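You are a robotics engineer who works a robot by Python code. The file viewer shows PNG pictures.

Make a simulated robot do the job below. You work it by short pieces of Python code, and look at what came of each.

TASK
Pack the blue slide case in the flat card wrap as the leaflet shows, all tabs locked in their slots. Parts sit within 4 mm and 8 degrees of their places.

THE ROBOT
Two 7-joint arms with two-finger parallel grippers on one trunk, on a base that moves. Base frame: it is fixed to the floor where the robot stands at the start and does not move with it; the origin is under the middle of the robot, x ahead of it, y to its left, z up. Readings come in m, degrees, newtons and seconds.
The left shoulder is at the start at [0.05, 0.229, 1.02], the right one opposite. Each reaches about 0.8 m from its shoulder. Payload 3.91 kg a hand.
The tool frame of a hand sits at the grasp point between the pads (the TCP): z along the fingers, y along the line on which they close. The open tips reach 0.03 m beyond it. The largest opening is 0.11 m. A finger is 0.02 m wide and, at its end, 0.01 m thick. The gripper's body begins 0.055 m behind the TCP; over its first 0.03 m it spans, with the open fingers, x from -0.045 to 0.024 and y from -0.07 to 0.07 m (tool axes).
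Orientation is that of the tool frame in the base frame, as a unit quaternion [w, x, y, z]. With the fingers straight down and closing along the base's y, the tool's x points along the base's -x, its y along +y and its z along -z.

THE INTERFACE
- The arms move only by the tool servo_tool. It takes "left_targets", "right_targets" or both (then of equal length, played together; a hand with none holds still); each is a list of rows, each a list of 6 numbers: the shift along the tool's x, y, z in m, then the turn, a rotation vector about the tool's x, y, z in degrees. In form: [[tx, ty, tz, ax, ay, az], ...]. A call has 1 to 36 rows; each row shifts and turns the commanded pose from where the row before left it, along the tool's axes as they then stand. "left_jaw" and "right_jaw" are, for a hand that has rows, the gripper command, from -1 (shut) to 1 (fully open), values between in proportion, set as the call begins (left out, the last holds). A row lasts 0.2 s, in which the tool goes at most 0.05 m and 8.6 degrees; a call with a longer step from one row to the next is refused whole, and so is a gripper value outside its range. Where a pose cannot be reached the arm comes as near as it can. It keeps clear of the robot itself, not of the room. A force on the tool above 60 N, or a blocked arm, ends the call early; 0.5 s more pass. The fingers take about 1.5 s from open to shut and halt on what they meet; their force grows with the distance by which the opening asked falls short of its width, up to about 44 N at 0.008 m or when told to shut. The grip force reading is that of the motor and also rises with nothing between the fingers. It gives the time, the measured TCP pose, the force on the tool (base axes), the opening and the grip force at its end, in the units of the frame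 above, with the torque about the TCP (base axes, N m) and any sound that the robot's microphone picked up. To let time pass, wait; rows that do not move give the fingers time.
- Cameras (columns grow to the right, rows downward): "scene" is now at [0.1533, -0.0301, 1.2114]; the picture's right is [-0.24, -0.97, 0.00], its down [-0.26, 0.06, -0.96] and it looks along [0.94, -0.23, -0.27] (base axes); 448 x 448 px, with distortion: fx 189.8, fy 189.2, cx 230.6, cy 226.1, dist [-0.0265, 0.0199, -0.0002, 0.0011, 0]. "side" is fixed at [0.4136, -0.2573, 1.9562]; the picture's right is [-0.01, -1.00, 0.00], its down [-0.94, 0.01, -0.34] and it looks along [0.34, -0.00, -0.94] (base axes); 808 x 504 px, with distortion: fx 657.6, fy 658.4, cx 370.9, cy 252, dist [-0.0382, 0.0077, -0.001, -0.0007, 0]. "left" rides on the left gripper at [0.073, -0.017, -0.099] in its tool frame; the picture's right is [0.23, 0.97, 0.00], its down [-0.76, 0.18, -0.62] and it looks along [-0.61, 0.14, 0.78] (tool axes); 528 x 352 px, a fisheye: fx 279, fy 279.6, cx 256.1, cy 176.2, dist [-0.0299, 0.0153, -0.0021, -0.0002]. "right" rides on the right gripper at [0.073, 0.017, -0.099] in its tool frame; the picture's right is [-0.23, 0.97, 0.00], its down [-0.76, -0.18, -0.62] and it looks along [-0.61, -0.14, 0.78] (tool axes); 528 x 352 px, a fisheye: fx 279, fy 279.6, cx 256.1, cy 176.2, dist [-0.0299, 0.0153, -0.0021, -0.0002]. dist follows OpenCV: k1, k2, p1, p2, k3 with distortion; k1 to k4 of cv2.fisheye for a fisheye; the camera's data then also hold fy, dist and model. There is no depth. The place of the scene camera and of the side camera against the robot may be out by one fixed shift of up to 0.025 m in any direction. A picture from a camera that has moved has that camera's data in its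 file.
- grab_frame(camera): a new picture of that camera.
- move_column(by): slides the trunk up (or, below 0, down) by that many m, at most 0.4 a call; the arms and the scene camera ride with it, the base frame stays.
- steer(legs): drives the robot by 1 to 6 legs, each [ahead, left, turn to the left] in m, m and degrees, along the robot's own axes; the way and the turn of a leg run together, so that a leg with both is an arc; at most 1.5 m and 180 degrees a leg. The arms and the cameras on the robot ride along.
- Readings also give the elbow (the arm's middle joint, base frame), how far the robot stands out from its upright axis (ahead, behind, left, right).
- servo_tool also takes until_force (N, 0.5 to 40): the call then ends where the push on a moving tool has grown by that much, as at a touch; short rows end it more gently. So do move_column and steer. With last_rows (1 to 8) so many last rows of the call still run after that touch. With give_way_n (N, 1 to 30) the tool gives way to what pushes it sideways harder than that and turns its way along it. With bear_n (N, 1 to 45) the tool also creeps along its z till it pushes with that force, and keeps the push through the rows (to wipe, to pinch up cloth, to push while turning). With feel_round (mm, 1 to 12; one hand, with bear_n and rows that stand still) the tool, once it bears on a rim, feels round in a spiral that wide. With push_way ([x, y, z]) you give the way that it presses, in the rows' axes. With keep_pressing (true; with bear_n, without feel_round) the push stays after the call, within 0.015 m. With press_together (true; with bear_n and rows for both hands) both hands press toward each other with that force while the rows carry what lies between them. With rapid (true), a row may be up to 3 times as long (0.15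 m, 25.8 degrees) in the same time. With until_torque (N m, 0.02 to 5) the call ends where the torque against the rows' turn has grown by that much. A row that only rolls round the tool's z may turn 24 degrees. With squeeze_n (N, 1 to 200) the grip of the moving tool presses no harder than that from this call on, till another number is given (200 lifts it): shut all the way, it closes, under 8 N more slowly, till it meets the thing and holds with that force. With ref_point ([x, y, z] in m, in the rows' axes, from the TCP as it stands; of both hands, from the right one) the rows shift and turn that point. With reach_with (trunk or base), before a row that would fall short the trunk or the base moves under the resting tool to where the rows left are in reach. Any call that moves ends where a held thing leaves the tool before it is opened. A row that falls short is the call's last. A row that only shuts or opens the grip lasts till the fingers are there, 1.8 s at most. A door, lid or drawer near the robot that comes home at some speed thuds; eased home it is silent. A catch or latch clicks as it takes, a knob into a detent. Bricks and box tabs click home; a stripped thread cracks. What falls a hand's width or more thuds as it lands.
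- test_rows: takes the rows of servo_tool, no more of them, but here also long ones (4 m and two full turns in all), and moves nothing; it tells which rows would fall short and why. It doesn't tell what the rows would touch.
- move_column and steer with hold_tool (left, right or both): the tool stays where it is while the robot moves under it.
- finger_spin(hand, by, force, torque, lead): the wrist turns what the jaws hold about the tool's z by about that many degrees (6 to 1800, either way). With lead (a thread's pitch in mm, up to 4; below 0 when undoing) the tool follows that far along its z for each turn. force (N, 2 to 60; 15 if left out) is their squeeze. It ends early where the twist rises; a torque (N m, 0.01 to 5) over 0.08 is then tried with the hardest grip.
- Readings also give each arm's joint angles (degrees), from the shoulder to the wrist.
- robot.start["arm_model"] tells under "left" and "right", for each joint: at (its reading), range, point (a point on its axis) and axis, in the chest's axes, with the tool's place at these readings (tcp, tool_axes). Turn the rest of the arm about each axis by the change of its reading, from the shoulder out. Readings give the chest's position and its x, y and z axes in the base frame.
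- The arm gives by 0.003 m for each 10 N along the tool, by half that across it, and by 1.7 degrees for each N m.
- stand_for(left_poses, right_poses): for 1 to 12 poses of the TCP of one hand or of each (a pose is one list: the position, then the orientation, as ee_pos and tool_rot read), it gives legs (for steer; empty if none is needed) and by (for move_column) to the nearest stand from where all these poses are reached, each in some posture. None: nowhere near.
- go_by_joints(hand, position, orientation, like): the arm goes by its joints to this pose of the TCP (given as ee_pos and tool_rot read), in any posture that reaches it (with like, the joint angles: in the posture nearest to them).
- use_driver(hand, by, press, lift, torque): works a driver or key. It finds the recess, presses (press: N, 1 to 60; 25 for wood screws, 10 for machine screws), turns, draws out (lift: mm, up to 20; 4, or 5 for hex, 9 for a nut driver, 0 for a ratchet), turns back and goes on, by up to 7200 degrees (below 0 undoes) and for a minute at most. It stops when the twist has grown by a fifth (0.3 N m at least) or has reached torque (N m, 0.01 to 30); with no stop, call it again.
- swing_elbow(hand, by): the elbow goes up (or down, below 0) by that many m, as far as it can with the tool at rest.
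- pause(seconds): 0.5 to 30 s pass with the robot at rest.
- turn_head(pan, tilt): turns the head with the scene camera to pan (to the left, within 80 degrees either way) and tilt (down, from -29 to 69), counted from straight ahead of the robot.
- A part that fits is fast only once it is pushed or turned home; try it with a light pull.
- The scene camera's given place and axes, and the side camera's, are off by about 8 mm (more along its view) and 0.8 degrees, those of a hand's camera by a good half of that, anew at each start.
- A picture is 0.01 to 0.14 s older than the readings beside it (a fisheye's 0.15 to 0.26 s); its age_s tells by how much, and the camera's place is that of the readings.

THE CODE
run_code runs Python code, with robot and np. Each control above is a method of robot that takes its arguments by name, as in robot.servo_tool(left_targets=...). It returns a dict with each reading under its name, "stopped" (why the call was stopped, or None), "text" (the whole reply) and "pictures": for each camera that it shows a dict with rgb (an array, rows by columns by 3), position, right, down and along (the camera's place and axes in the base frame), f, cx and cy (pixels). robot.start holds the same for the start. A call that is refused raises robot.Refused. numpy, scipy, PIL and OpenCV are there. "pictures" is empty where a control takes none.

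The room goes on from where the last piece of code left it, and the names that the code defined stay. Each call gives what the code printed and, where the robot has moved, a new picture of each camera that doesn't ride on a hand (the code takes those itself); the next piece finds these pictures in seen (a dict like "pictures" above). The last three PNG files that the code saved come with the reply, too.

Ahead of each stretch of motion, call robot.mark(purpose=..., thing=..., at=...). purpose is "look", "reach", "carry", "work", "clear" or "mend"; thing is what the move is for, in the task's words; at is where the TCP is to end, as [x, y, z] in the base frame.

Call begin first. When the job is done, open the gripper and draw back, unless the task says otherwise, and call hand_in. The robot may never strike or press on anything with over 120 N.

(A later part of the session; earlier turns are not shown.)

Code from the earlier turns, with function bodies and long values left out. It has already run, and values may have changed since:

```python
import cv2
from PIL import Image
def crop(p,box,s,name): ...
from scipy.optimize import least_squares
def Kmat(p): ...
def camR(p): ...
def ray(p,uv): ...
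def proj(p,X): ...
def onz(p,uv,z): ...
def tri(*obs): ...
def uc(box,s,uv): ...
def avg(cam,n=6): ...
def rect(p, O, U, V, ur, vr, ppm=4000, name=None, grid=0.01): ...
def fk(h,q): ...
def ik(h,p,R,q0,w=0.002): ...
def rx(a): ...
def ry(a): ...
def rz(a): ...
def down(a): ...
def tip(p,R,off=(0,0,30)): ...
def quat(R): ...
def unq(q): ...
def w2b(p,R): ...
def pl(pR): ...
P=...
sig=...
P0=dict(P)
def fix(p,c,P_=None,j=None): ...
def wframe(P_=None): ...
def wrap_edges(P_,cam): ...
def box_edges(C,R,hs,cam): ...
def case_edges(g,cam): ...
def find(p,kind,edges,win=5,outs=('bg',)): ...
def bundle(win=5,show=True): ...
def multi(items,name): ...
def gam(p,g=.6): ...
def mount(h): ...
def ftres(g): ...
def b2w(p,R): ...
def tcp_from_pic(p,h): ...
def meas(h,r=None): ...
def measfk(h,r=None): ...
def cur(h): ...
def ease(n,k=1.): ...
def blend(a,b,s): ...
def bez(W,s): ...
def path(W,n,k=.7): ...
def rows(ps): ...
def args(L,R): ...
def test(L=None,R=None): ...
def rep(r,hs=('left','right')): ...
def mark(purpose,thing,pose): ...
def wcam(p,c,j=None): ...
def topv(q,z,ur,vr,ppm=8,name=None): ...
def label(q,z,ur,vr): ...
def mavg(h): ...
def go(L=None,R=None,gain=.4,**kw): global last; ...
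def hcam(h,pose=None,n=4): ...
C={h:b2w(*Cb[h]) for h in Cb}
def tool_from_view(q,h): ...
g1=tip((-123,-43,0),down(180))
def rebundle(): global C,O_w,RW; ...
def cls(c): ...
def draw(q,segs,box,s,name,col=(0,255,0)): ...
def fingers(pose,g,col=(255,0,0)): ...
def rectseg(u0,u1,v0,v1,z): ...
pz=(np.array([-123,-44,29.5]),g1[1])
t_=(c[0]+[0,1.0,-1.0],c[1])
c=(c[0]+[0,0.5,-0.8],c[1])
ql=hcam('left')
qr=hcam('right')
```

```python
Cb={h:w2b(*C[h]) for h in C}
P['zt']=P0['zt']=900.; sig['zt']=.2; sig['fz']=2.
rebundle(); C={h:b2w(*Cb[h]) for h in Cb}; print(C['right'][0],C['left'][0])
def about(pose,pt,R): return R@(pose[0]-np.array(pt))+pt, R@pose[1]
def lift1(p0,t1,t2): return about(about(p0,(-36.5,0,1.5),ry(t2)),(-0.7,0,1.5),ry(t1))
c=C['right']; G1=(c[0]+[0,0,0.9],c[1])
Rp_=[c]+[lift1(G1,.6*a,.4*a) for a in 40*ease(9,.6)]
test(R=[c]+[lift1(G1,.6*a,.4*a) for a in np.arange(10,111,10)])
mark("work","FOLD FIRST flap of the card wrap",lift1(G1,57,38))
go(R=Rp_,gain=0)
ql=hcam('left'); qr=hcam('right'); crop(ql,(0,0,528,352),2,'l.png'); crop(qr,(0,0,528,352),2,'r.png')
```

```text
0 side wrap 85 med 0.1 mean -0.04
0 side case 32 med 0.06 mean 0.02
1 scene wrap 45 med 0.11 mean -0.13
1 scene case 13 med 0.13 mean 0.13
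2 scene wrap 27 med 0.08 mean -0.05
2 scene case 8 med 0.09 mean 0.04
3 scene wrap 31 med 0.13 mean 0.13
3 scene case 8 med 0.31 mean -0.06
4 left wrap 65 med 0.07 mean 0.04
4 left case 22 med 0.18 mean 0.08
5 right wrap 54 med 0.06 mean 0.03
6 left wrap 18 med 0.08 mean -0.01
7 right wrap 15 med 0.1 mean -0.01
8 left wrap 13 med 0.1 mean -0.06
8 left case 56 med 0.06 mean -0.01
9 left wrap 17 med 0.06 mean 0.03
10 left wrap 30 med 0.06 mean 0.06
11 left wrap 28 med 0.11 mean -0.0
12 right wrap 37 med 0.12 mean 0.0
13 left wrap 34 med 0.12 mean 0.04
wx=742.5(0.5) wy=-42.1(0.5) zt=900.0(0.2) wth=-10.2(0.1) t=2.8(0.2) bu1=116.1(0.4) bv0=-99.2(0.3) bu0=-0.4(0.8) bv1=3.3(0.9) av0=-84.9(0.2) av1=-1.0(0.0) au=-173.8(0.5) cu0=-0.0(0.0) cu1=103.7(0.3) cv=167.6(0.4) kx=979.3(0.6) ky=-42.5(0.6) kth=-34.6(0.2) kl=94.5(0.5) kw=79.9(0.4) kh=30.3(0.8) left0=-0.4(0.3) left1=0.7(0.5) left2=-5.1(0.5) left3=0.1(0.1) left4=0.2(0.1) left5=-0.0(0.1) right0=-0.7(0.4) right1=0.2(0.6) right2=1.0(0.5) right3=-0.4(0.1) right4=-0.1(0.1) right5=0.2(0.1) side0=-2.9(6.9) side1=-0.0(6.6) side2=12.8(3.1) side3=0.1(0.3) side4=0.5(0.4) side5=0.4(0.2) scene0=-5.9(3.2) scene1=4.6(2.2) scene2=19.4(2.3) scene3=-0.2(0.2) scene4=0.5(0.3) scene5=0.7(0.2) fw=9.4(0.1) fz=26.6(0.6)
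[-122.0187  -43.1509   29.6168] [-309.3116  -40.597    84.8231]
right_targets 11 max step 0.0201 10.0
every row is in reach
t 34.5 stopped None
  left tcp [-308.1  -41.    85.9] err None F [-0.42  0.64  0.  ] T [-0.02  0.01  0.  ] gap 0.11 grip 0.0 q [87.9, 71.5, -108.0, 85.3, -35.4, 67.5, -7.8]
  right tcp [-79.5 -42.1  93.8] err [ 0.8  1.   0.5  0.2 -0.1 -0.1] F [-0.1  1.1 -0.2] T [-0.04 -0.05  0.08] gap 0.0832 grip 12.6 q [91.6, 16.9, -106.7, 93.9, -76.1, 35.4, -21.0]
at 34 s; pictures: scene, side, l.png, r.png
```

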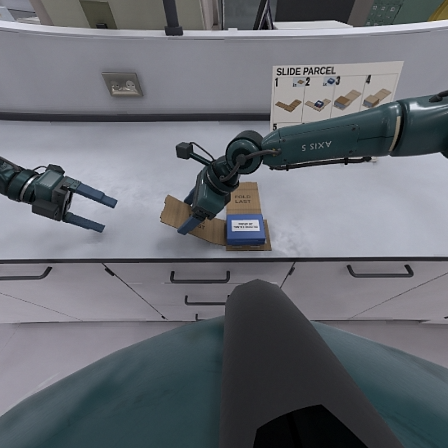

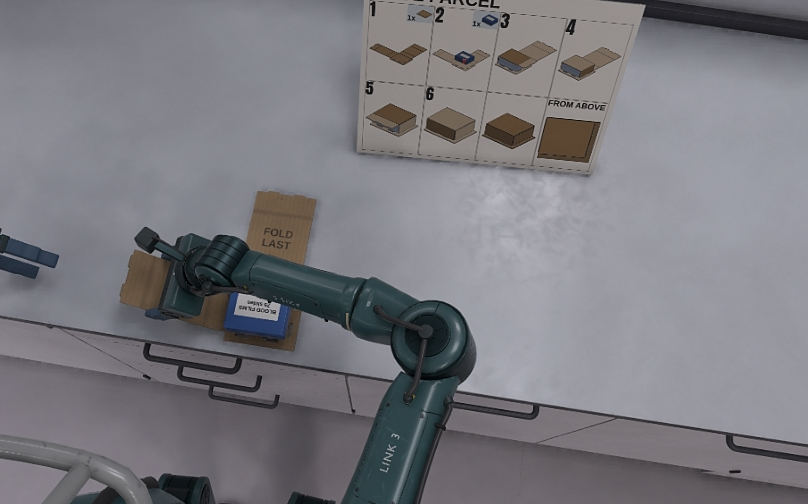

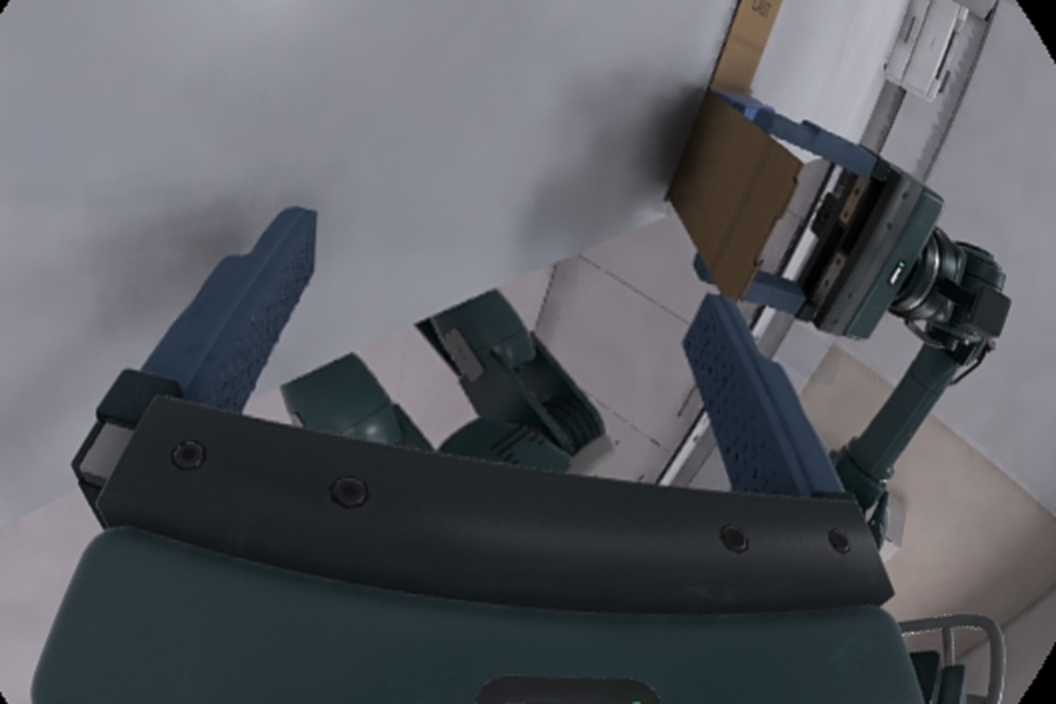

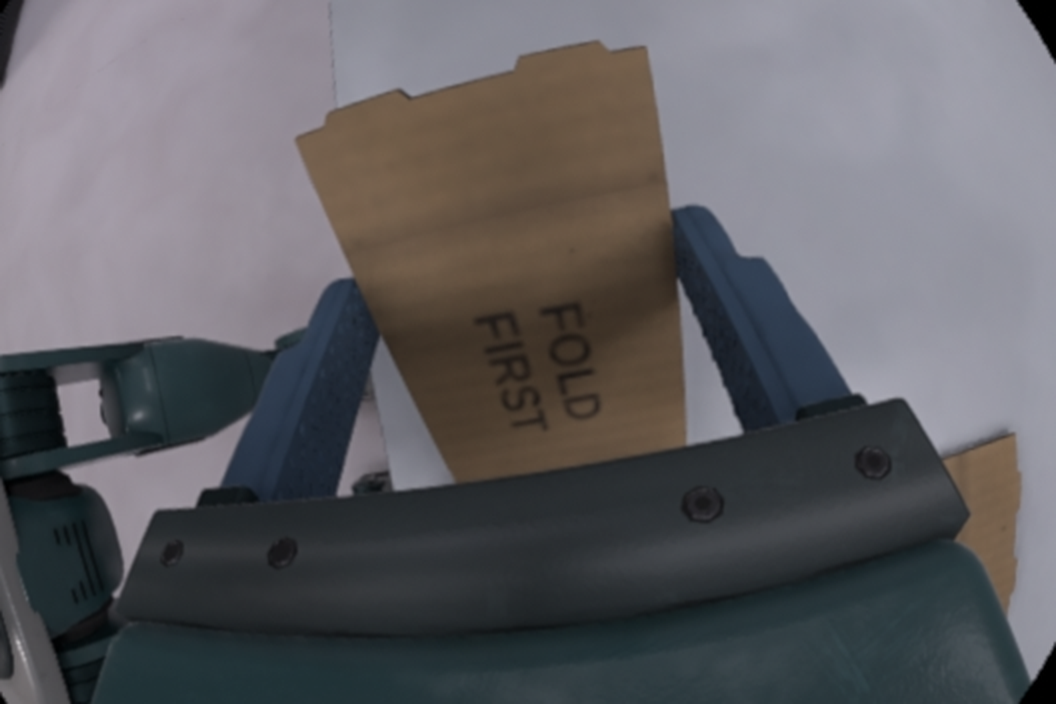

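```python
def chain(t1,t2,t3=0,c1=(-0.7,1.5),Ls=(35.8,104,33.3)):
    pts=[np.array(c1,float)]
    for a,l in zip(np.cumsum([t1,t2,t3]),Ls): pts.append(pts[-1]+l*np.array([-np.cos(np.radians(a)),np.sin(np.radians(a))]))
    return pts
def pushL(t1,t2,r,lean,g,gap,v=-42,c1=(-0.7,1.5)):
    a=np.radians(t1+t2); d=np.array([-np.cos(a),0,np.sin(a)]); n=np.array([-np.sin(a),0,-np.cos(a)])
    c2=chain(t1,t2,c1=c1)[1]; R=ry(lean)@down(90)
    k=min([np.array([0,g/2,30.]),np.array([0,g/2+10,30.])],key=lambda k:(R@k)@n)
    return np.array([c2[0],v,c2[1]])+d*r+n*(1.5+gap)-R@k,R
gL=55
takeL=pushL(57,38,75,-50,gL,4); print(takeL[0])
n=13
Rp_=[C['right']]+[lift1(G1,.6*a,.4*a) for a in 40+55*ease(n-2,.6)]; Rp_+=[Rp_[-1]]*2
Lp=path([C['left'],takeL],n,.9)
test(Lp,Rp_)
mark("work","FOLD FIRST flap of the card wrap",Rp_[-1])
go(Lp,Rp_,left_jaw=2*gL/110-1,gain=.6)
def scam(c):
    return wcam(avg(c,4),c)
ql=hcam('left'); qr=hcam('right'); qs=scam('scene'); crop(ql,(0,0,528,352),2,'l.png'); crop(qr,(0,0,528,352),2,'r.png'); crop(qs,(160,150,320,270),7,'sc.png')
```

```text
[-66.2263 -42.      97.2753]
left_targets 13 max step 0.0283 0.0
right_targets 13 max step 0.0124 6.7
every row is in reach
t 37.4 stopped None
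  left tcp [-66.  -42.9  98.5] err [ 0.3 -0.9  1.2 -0.2  0.1 -0.2] F [-0.31 -0.56 -1.2 ] T [-0.01  0.02  0.  ] gap 0.0566 grip 0.0 q [92.2, 48.9, -111.4, 104.6, -46.0, 36.3, 24.5]
  right tcp [ 15.8 -44.5 115.6] err [-0.3 -1.3  1.4 -0.1 -0.1 -0.4] F [-0.4   0.54  0.8 ] T [-0.15  0.03 -0.04] gap 0.0832 grip 12.8 q [36.4, 35.3, -56.4, 94.2, -33.9, 43.2, -95.8]
at 37 s; pictures: scene, side, l.png, r.png, sc.png
```

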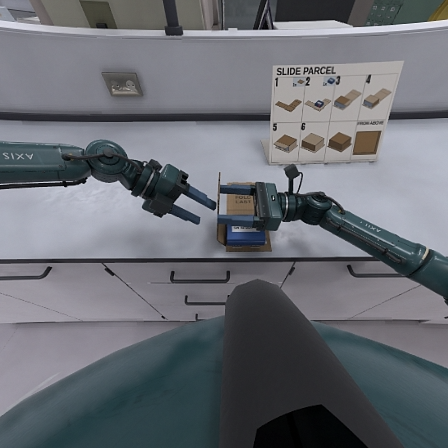

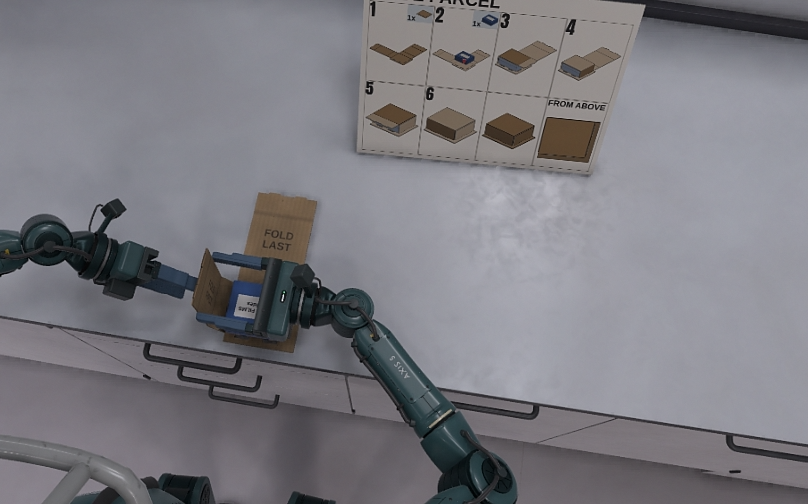

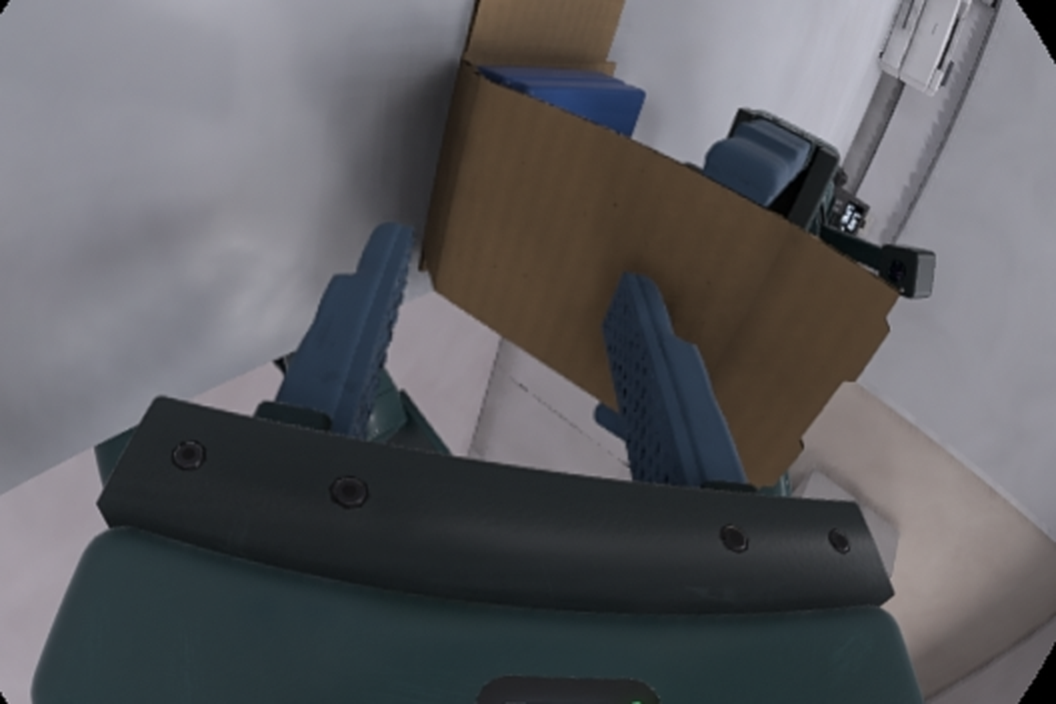

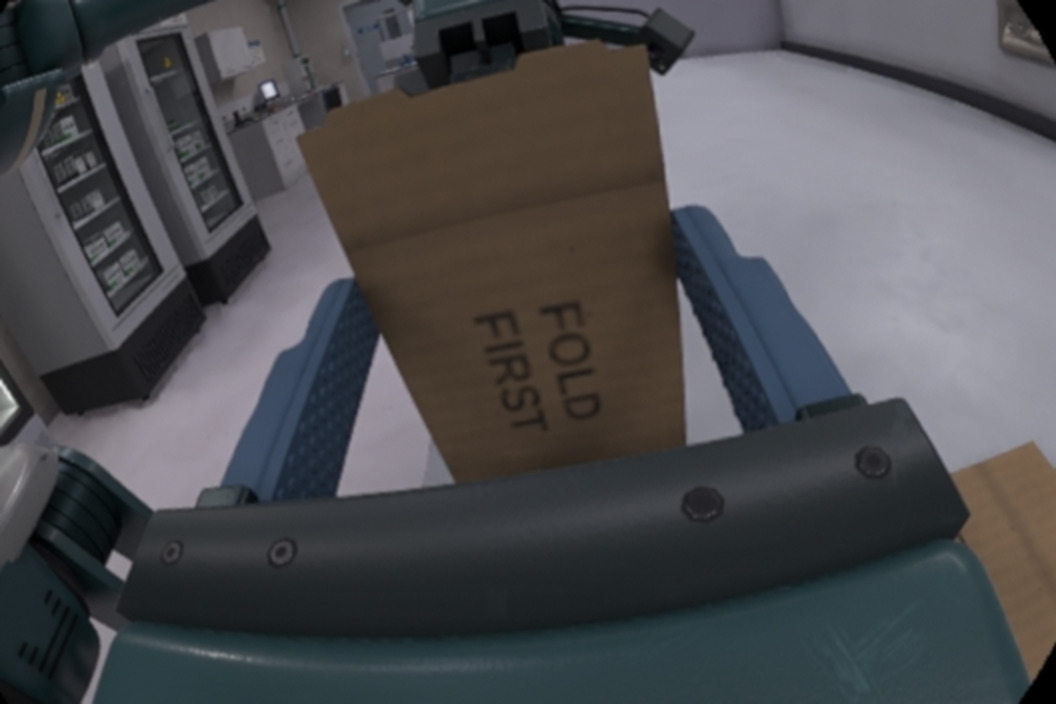

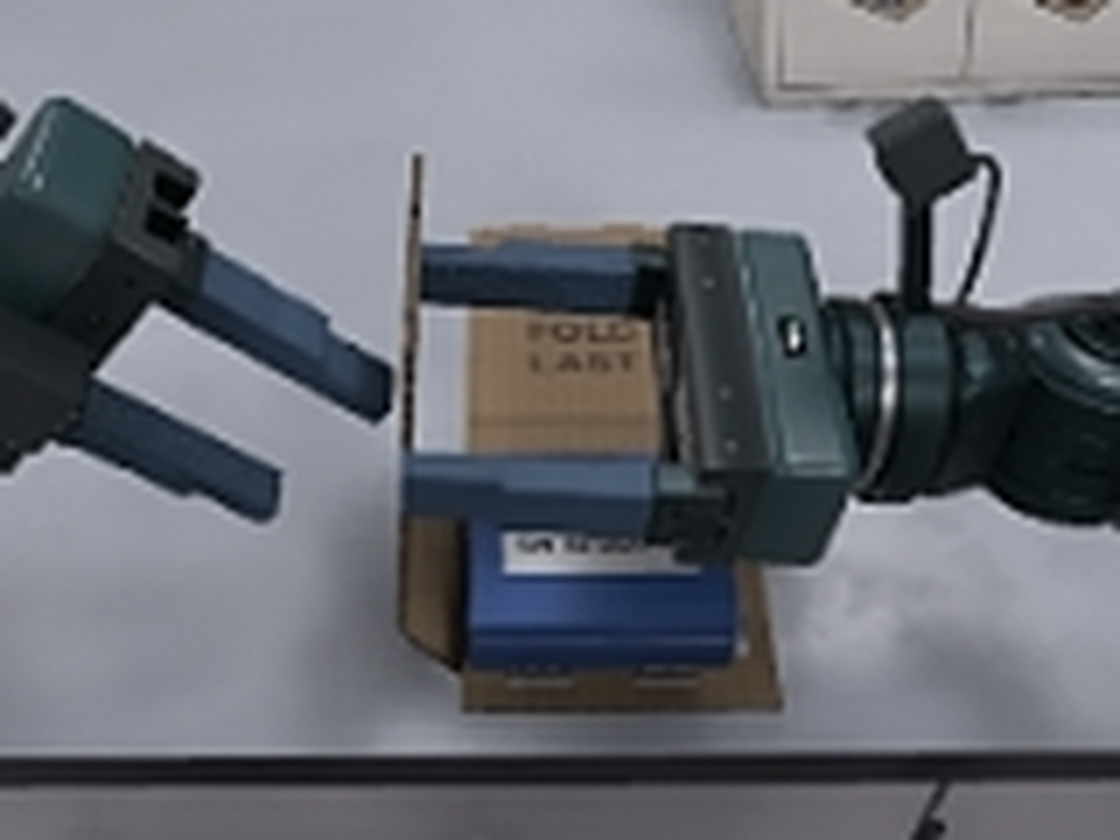

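```python
def base_edges(x,cam,lastflap=True):
    g=dict(P); g.update(wx=x[0],wy=x[1],zt=0.,wth=90+x[2]); E=wrap_edges(g,cam)
    return [E[i] for i in ((0,1,2,3,4,5,6,10,11) if lastflap else (0,1,10,11))]
def track(qs_,x0=(0,0,0),lastflap=True):
    x=np.array(x0,float)
    for win in(6,3):
        OB=[(q,find(q,'wrap',base_edges(x,q['position'],lastflap),win)) for q in qs_]
        def res(y):
            out=[(y-x0)/[20,20,10]]
            for q,o in OB:
                if not o: continue
                E=base_edges(y,q['position'],lastflap); X=np.array([E[e][0]+(E[e][1]-E[e][0])*s for e,s,_,_ in o])
                out.append(((proj(q,X)-[a[2] for a in o])*[a[3] for a in o]).sum(1)/.4)
            return np.concatenate(out)
        r_=least_squares(res,x,loss='cauchy'); x=r_.x
    print('wrap',x.round(2),[len(o) for _,o in OB],np.median(abs(r_.fun)).round(2)); return x
qd=scam('side'); track([qd]);track([qs]);track([ql]); WX=track([qd,qs])
def flap1(t1,t2,t3,x=(0,0,0),col=(0,255,0)):
    ch=chain(t1,t2,t3); T=lambda p:rz(x[2])@np.array(p)+[x[0],x[1],0]; out=[]
    for v in(-1,-84.9): out+=[(T((ch[i][0],v,ch[i][1])),T((ch[i+1][0],v,ch[i+1][1])),col) for i in range(3)]
    return out+[(T((c[0],-1,c[1])),T((c[0],-84.9,c[1])),col) for c in ch]
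draw(ql,flap1(57,38,0,WX),(180,0,480,260),4,'l.png')
gL=56.6; gR=33
def poseL(t1,t2,ro,lean,gap=0,v=-42):
    a=np.radians(t1+t2); d=np.array([-np.cos(a),0,np.sin(a)]); n=np.array([-np.sin(a),0,-np.cos(a)]); R=ry(lean)@down(90)
    inner=(R@[0,-10,0])@n<0
    return pushL(t1,t2,ro-10*inner,lean,gL,gap,v,c1=(-0.7+WX[0],1.5))
RV=ry(45)@down(90); readyR=tip((172,-43,95),RV,(0,gR/2+10,30))
n=14; ss=ease(n,.6)
sw=[poseL(57+33*s,38+45*s,59,-50+40*s) for s in ss]
t0_=poseL(57,38,59,-50,1)
c=C['right']; Rp_=path([c,(c[0]+[110,0,0],blend(c,readyR,.4)[1]),readyR],14,.5); Rp_+=[Rp_[-1]]*3
Lp=[C['left']]+[t0_]*3+sw
test(Lp,Rp_)
for a,b in zip(Lp,Rp_): print((a[0]+a[1]@[0,gL/2,30]).round(1),(a[0]+a[1]@[0,-gL/2,30]).round(1),(b[0]+b[1]@[0,0,30]).round())
```

```text
wrap [ 1.44 -0.03 -0.19] [42] 0.36
wrap [ 1.83 -2.71 -0.05] [11] 0.09
wrap [ 4.9  -0.51 -1.42] [5] 0.19
wrap [ 1.48 -0.12 -0.18] [42, 11] 0.43
left_targets 17 max step 0.0177 3.8
right_targets 17 max step 0.0156 9.3
every row is in reach
[-24.9 -42.6 100.4] [-61.3 -42.6  57. ] [-14. -44. 117.]
[-22.5 -42.   82.9] [-58.9 -42.   39.5] [ -5. -43. 117.]
[-22.5 -42.   82.9] [-58.9 -42.   39.5] [  7. -42. 116.]
[-22.5 -42.   82.9] [-58.9 -42.   39.5] [ 20. -41. 115.]
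[-18.2 -42.   83.1] [-55.6 -42.   40.7] [ 35. -40. 114.]
[-13.5 -42.   83.3] [-52.4 -42.   42.2] [ 51. -39. 113.]
[ -7.6 -42.   83.1] [-48.4 -42.   43.8] [ 67. -39. 112.]
[ -0.8 -42.   82.3] [-43.6 -42.   45.2] [ 82. -38. 111.]
[  6.7 -42.   80.6] [-38.2 -42.   46.1] [ 97. -38. 111.]
[ 14.4 -42.   77.9] [-32.6 -42.   46.4] [111. -38. 110.]
[ 21.9 -42.   74.3] [-27.2 -42.   46. ] [123. -39. 111.]
[ 28.7 -42.   69.9] [-22.1 -42.   44.9] [133. -40. 111.]
[ 34.7 -42.   64.9] [-17.6 -42.   43.2] [142. -41. 112.]
[ 39.6 -42.   59.8] [-13.9 -42.   41.3] [148. -42. 113.]
[ 43.4 -42.   54.8] [-11.  -42.   39.2] [153. -43. 114.]
[ 46.2 -42.   50.4] [ -8.8 -42.   37.2] [153. -43. 114.]
[ 48.1 -42.   47.1] [ -7.4 -42.   35.9] [153. -43. 114.]
[ 49.2 -42.   44.8] [ -6.5 -42.   34.9] [153. -43. 114.]
at 37 s; pictures: scene, side, l.png
```

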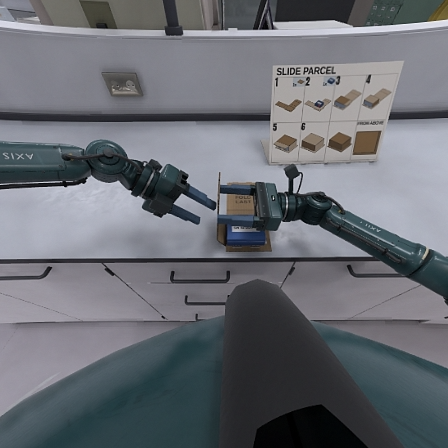

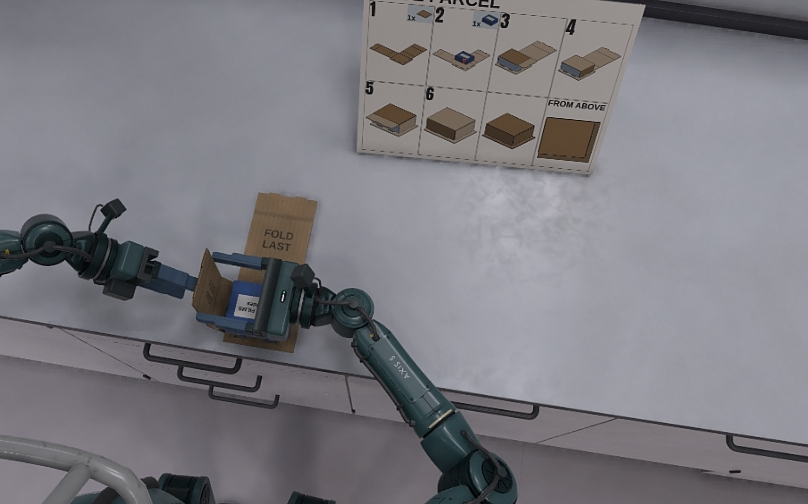

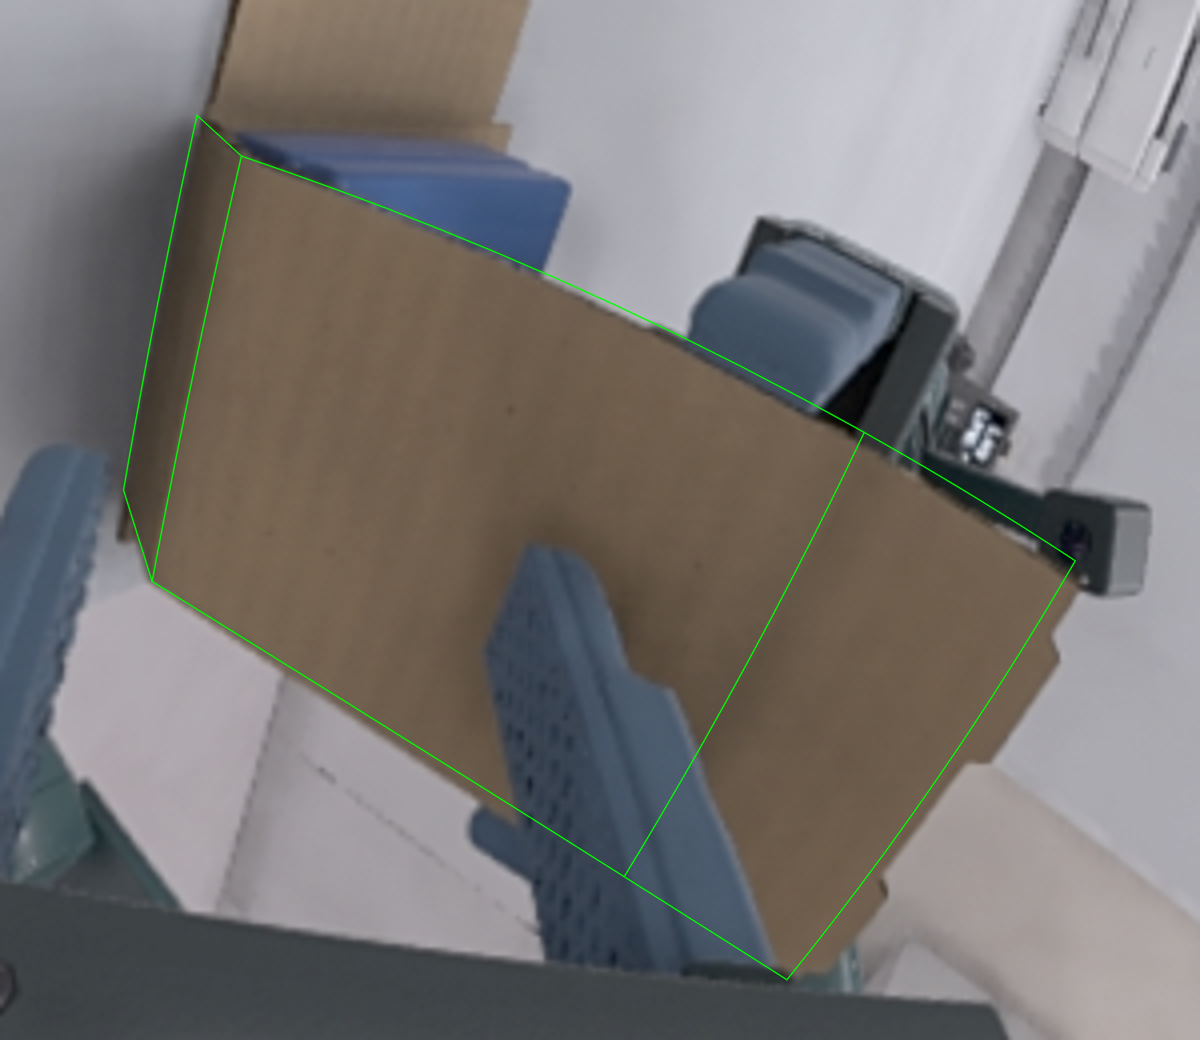

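```python
mark("work","FOLD FIRST flap of the card wrap",sw[-1])
go(path([C['left'],t0_],3),gain=.3)
c=C['right']; Rp_=[c]*2+path([c,(c[0]+[110,0,0],blend(c,readyR,.4)[1]),readyR],16,.5); Rp_+=[Rp_[-1]]*3
Lp=[C['left']]*8+sw
go(Lp,Rp_,right_jaw=0.75,gain=.5)
def look(lbox=(0,0,528,352),rbox=(0,0,528,352),sbox=(180,180,320,270)):
    global ql,qr,qs,qd
    ql=hcam('left'); qr=hcam('right'); qs=scam('scene'); qd=scam('side')
    for q,b,nm in((ql,lbox,'l.png'),(qr,rbox,'r.png'),(qs,sbox,'sc.png')): draw(q,[],b,1056/(b[2]-b[0]),nm)
look(); WX=track([qd],WX); track([ql],WX); track([qr],WX);
```

```text
t 38.4 stopped None
  left tcp [-63.7 -41.8  82.9] err [-0.   0.2  2.4 -0.2 -0.2  0.3] F [-2.89 -1.43  2.4 ] T [ 0.02 -0.16 -0.06] gap 0.0563 grip 0.1 q [89.8, 48.2, -111.4, 103.6, -46.3, 34.7, 23.3]
  right tcp [ 16.2 -44.2 115.7] err None F [0.37 0.78 0.8 ] T [-0.17  0.06  0.  ] gap 0.0832 grip 13.3 q [36.4, 35.3, -56.3, 94.2, -33.9, 43.1, -95.8]
t 43.2 stopped None
  left tcp [ 16.4 -43.1  70.7] err [ 0.2 -1.1  1.3 -0.  -0.1  0.1] F [-1.14  0.71  0.1 ] T [ 0.02 -0.04  0.03] gap 0.0564 grip 0.0 q [113.5, 7.9, -131.7, 95.4, -59.6, 43.5, 66.0]
  right tcp [175.  -42.7 132.5] err [ 0.5  0.3 -2.4  0.3  0.   0.1] F [-0.21 -0.55  0.8 ] T [-0.01  0.04  0.  ] gap 0.0961 grip 0.0 q [90.8, 61.5, -101.0, 107.3, -54.2, 50.9, 29.4]
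wrap [ 7.21 -2.21  0.35] [43] 0.33
wrap [ 5.55 -4.43  1.01] [11] 0.4
wrap [ 6.03 -4.33  0.34] [21] 0.2
at 43 s; pictures: scene, side, l.png, r.png, sc.png
```

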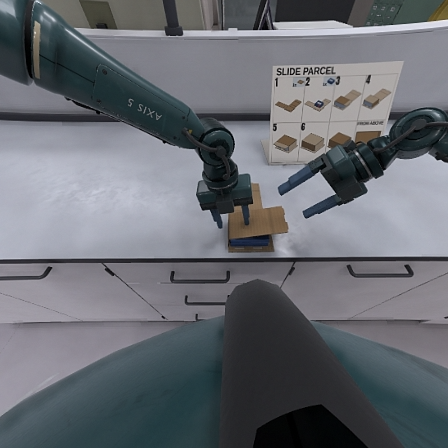

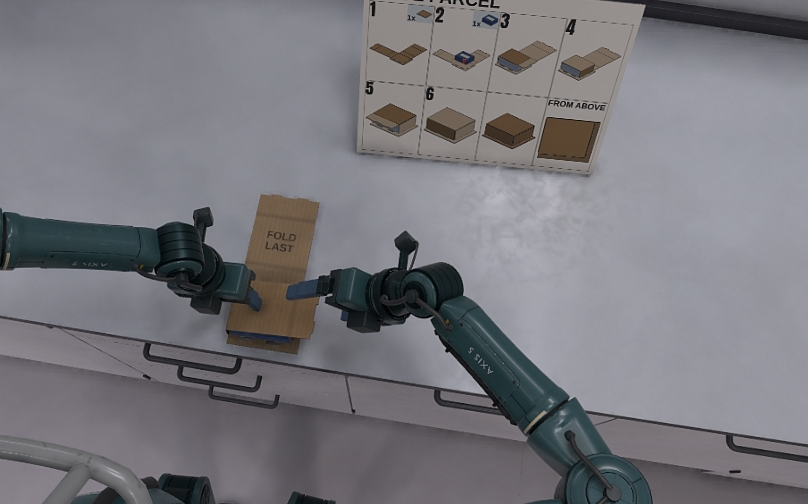

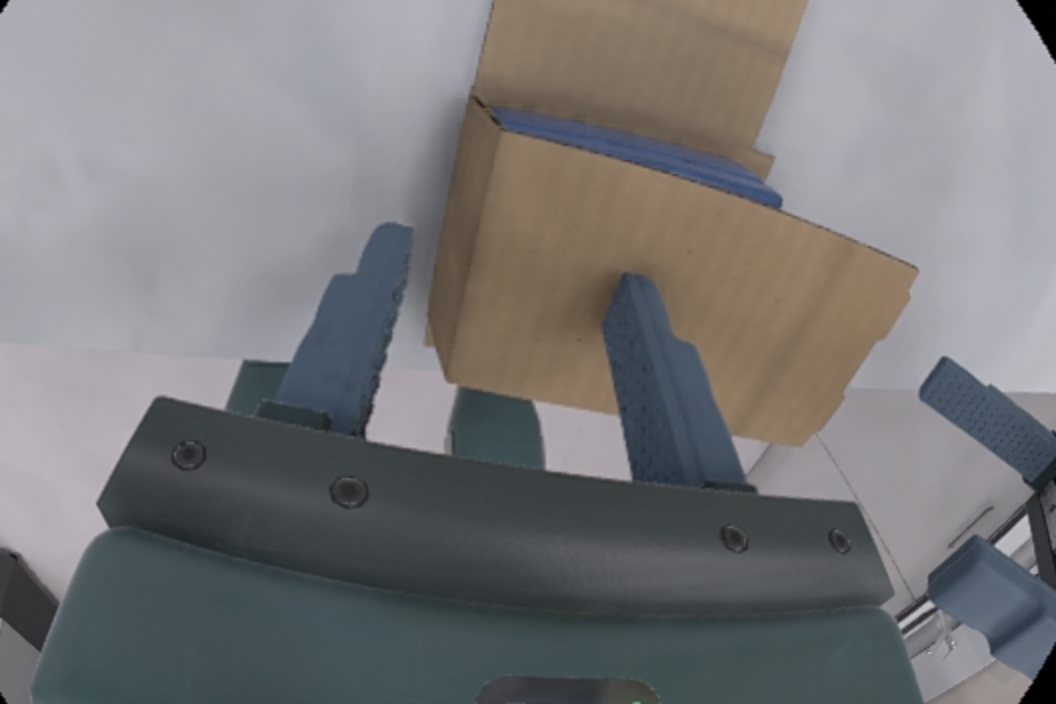

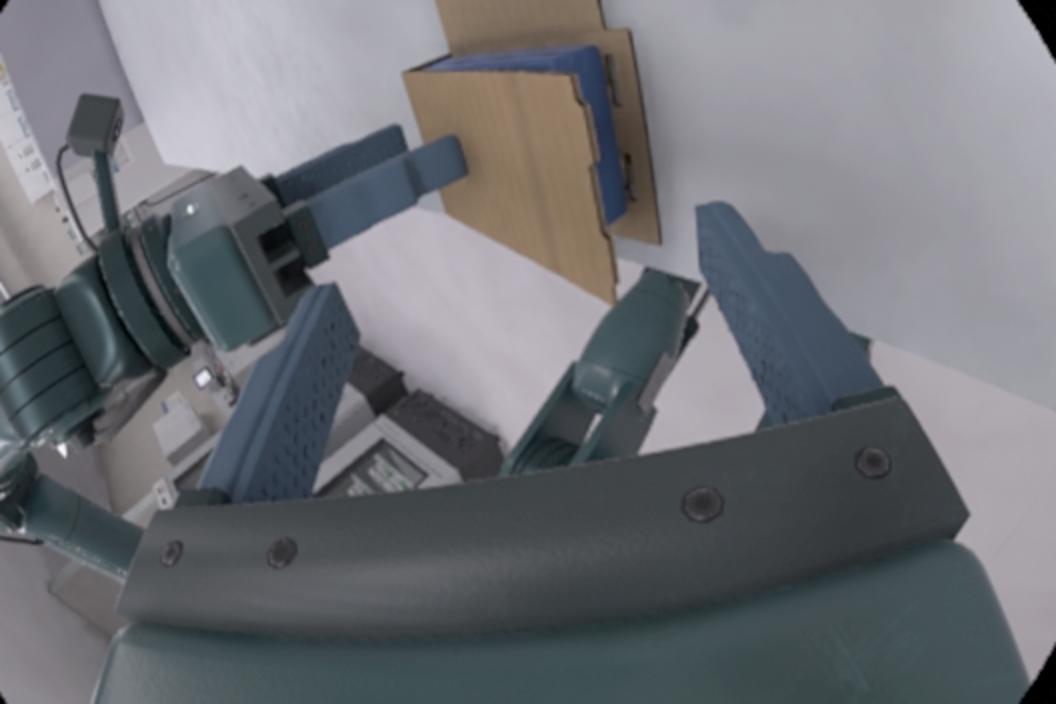

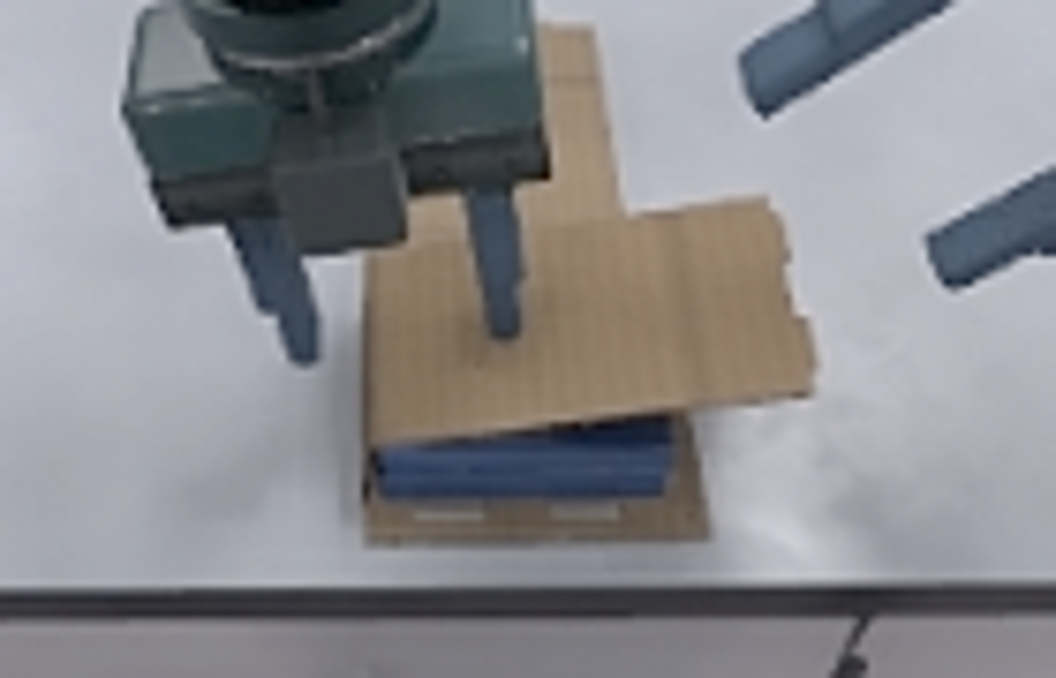

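```python
def Tw(x,p): return rz(x[2])@np.array(p,float)+[x[0],x[1],0]
def mp(name,s):
    x=s[:3]; ch=chain(*s[3:6]); a=np.radians(np.cumsum(s[3:6])); no=[np.array([-np.sin(t),-np.cos(t)])*1.4 for t in a]
    D={'bFR':(116.1,3.3,2.8),'bNR':(116.1,-99.2,2.8),'bNL':(-.4,-99.2,2.8)}
    for sfx,v in(('F',-1),('N',-84.9)):
        for k,p in(('c2',ch[1]+no[1]),('c3',ch[2]+no[1]),('e',ch[3]+no[2])): D[k+sfx]=(p[0],v,p[1])
    return Tw(x,D[name])
def fitpts(obs,s0,mp=mp,sg=(5,5,2,20,20,20)):
    cams=list({id(q):q for q,_,_ in obs}.values()); ix={id(q):i for i,q in enumerate(cams)}; ns=len(s0)
    def res(y):
        return np.concatenate([(proj(q,(mp(n,y)-y[ns+3*ix[id(q)]:][:3])/1000)[0]-uv)/.6 for q,n,uv in obs]+[(y[:ns]-s0)/sg,y[ns:]/.8])
    r_=least_squares(res,np.r_[s0,np.zeros(3*len(cams))],loss='soft_l1'); print(r_.x.round(1),'res',(r_.fun[:2*len(obs)]*.6).round(1)); return r_.x[:ns]
def ob(q,d,box=(0,0),s=2): return [(q,k,np.array(uc(box,s,v))) for k,v in d.items()]
st=fitpts(ob(ql,dict(bFR=(774,156),c2F=(501,129),c2N=(448,381),eF=(918,270),eN=(803,446),bNL=(427,345)))+ob(qr,dict(bFR=(628,29),bNR=(659,244),c2F=(403,72),eF=(574,73),eN=(613,304))),np.r_[WX,92,80,0])
def baseseg(x,col=(255,255,0)):
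    sg=rectseg(-.4,116.1,-99.2,3.3,2.8)+rectseg(101.3,106.2,-32,-8,2.8)+rectseg(101.3,106.2,-78,-54,2.8)+rectseg(16.5,40.5,-90.3,-85.4,2.8)+rectseg(62.5,86.5,-90.3,-85.4,2.8)
    return [(Tw(x,a),Tw(x,b),col) for a,b in sg]
def caseseg(x,k=(50.5,-44),col=(255,0,255),h=33.5):
    sg=rectseg(k[0]-48.2,k[0]+48.2,k[1]-40.2,k[1]+40.2,h)+rectseg(k[0]-48.2,k[0]+48.2,k[1]-40.2,k[1]+40.2,3)
    return [(Tw(x,a),Tw(x,b),col) for a,b in sg]
sg=flap1(*st[3:6],st[:3])+baseseg(st)+caseseg(st)
draw(ql,sg,(200,30,470,230),5,'l.png'); draw(qr,sg+fingers(C['left'],gL),(170,0,350,160),7,'r.png'); draw(qr,[],(250,0,350,130),9,'r2.png');
```

```text
[ 6.2 -3.2  0.5 98.7 68.3  2.6  0.2 -0.3  1.3 -0.2  0.3  0.2] res [ 1.6  0.2  1.   0.1 -0.2  0.2  0.  -1.  -1.1  0.2 -2.3  0.1 -0.3 -1.4  0.8  0.1  0.1  0.  -1.7  0.6  0.5 -0.2]
at 43 s; pictures: l.png, r.png, r2.png
```

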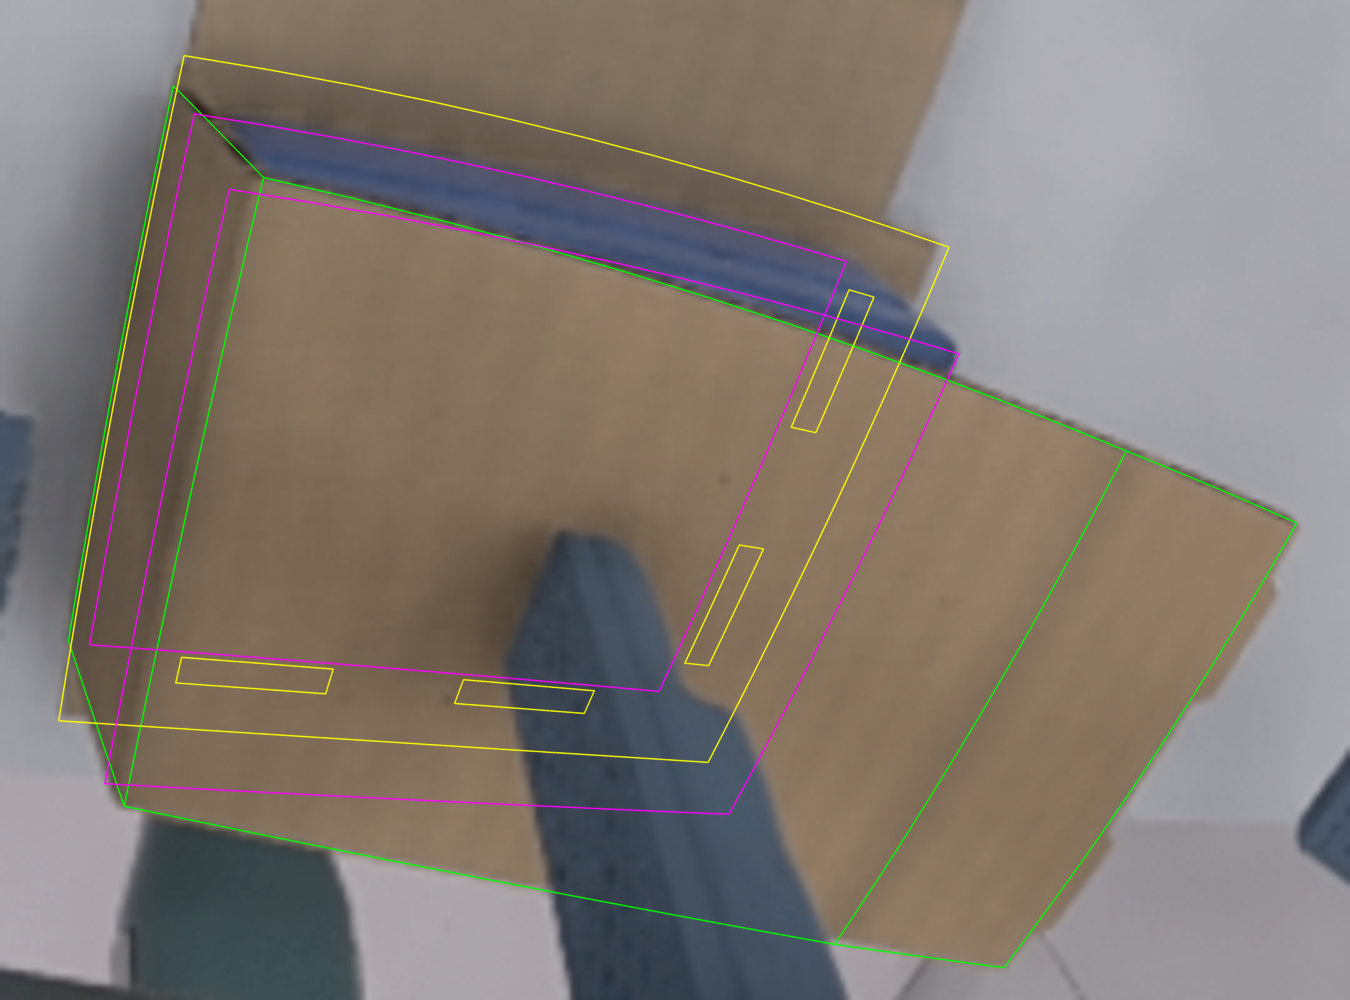

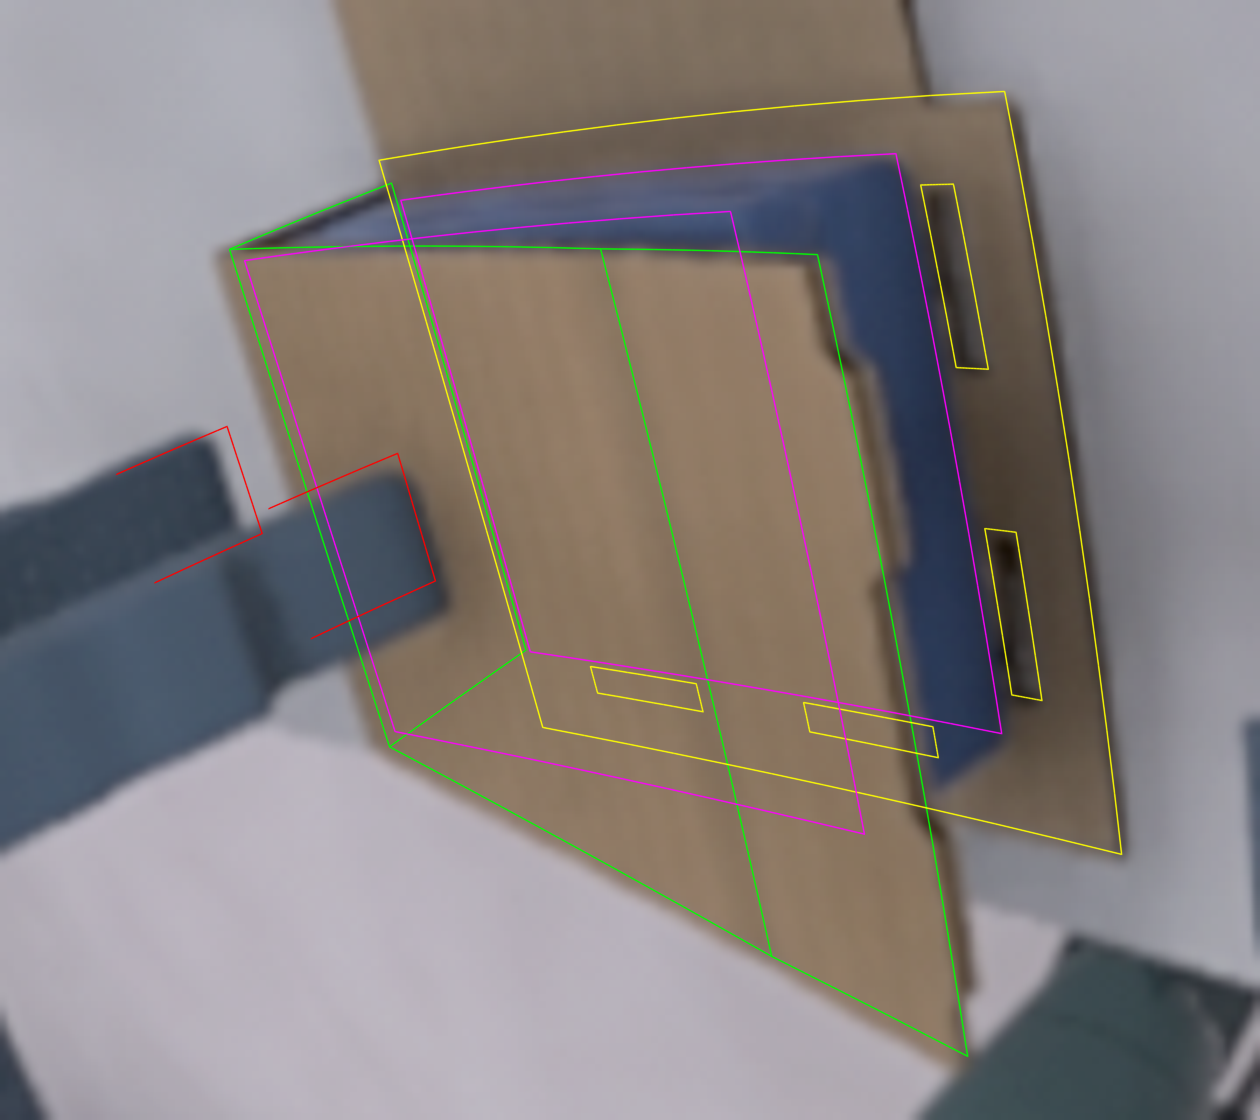

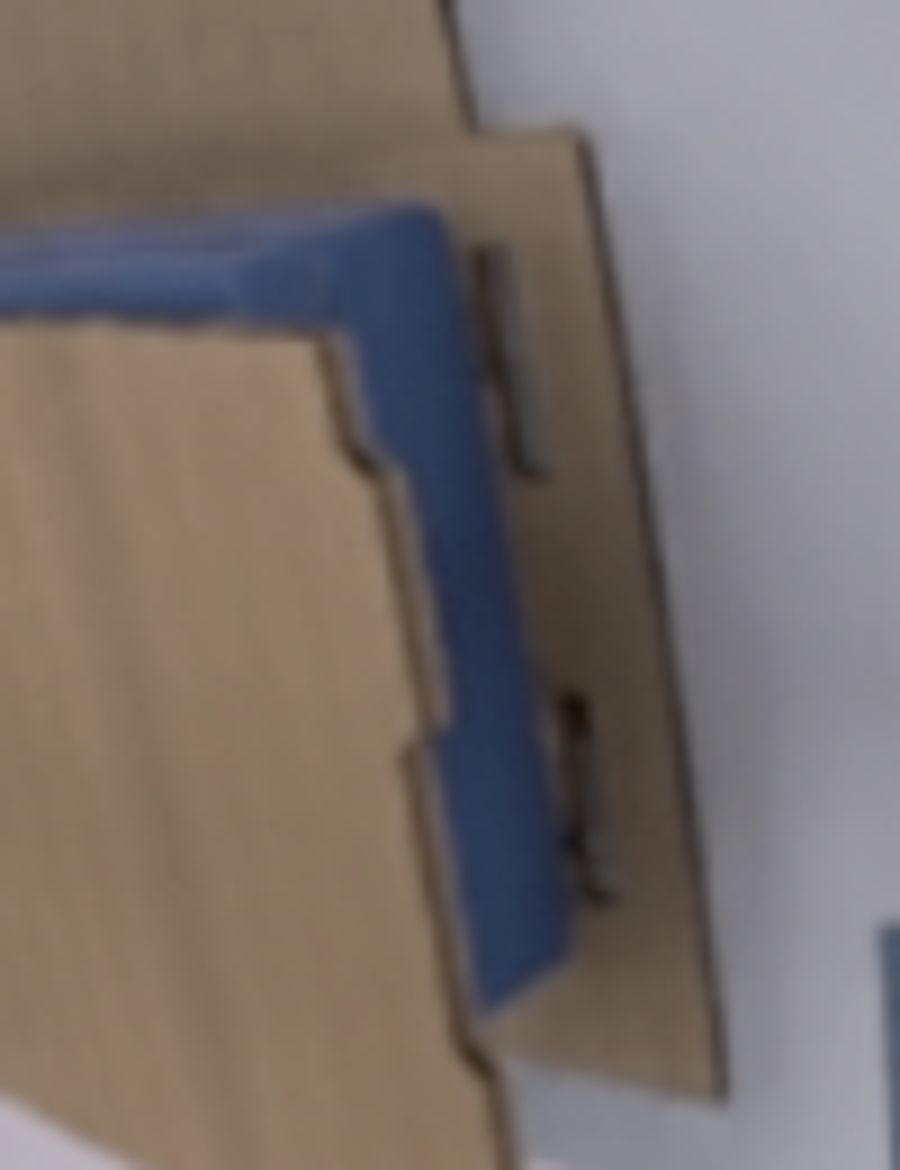

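```python
WX=np.array([6.0,-3.4,.5]); gL=41.5
vL=C['left'][0][1]
VL=tip((44.5,vL,42),ry(-13)@down(90),(0,gL/2,30))
vR=-46.
overR=tip((140,vR,60),RV,(0,gR/2+10,30))
Lp=path([C['left'],VL],3)+[VL]*4; Rp_=path([C['right'],(overR[0]+[3,0,20],RV),overR],7)
finR=tip((111,vR,15),RV,(0,gR/2,30))
test([C['left'],VL,VL,VL],[C['right'],overR,tip((128,vR,22),RV,(0,gR/2,30)),finR])
mark("reach","end panel of the FOLD FIRST flap",overR)
go(Lp,Rp_,left_jaw=2*(gL-1.5)/110-1,right_jaw=2*(gR-1.5)/110-1,gain=.5)
look()
```

```text
left_targets 3 max step 0.0037 2.9
right_targets 3 max step 0.0468 0.2
every row is in reach
t 45.1 stopped None
  left tcp [ 18.1 -41.7  66.4] err [ 0.6  0.8 -0.1  0.1 -0.2  0.2] F [0.12 1.04 1.1 ] T [ 0.03 -0.05  0.03] gap 0.0417 grip 0.2 q [112.3, 9.6, -131.5, 96.1, -60.3, 40.7, 65.4]
  right tcp [142.6 -44.8  99.3] err [ 0.1  1.2 -0.6  0.2  0.  -0.1] F [ 0.64 -0.19 -0.7 ] T [0.01 0.05 0.  ] gap 0.0748 grip 0.0 q [87.3, 56.5, -102.8, 107.3, -58.2, 44.2, 32.4]
at 48 s; pictures: scene, side, l.png, r.png, sc.png
```

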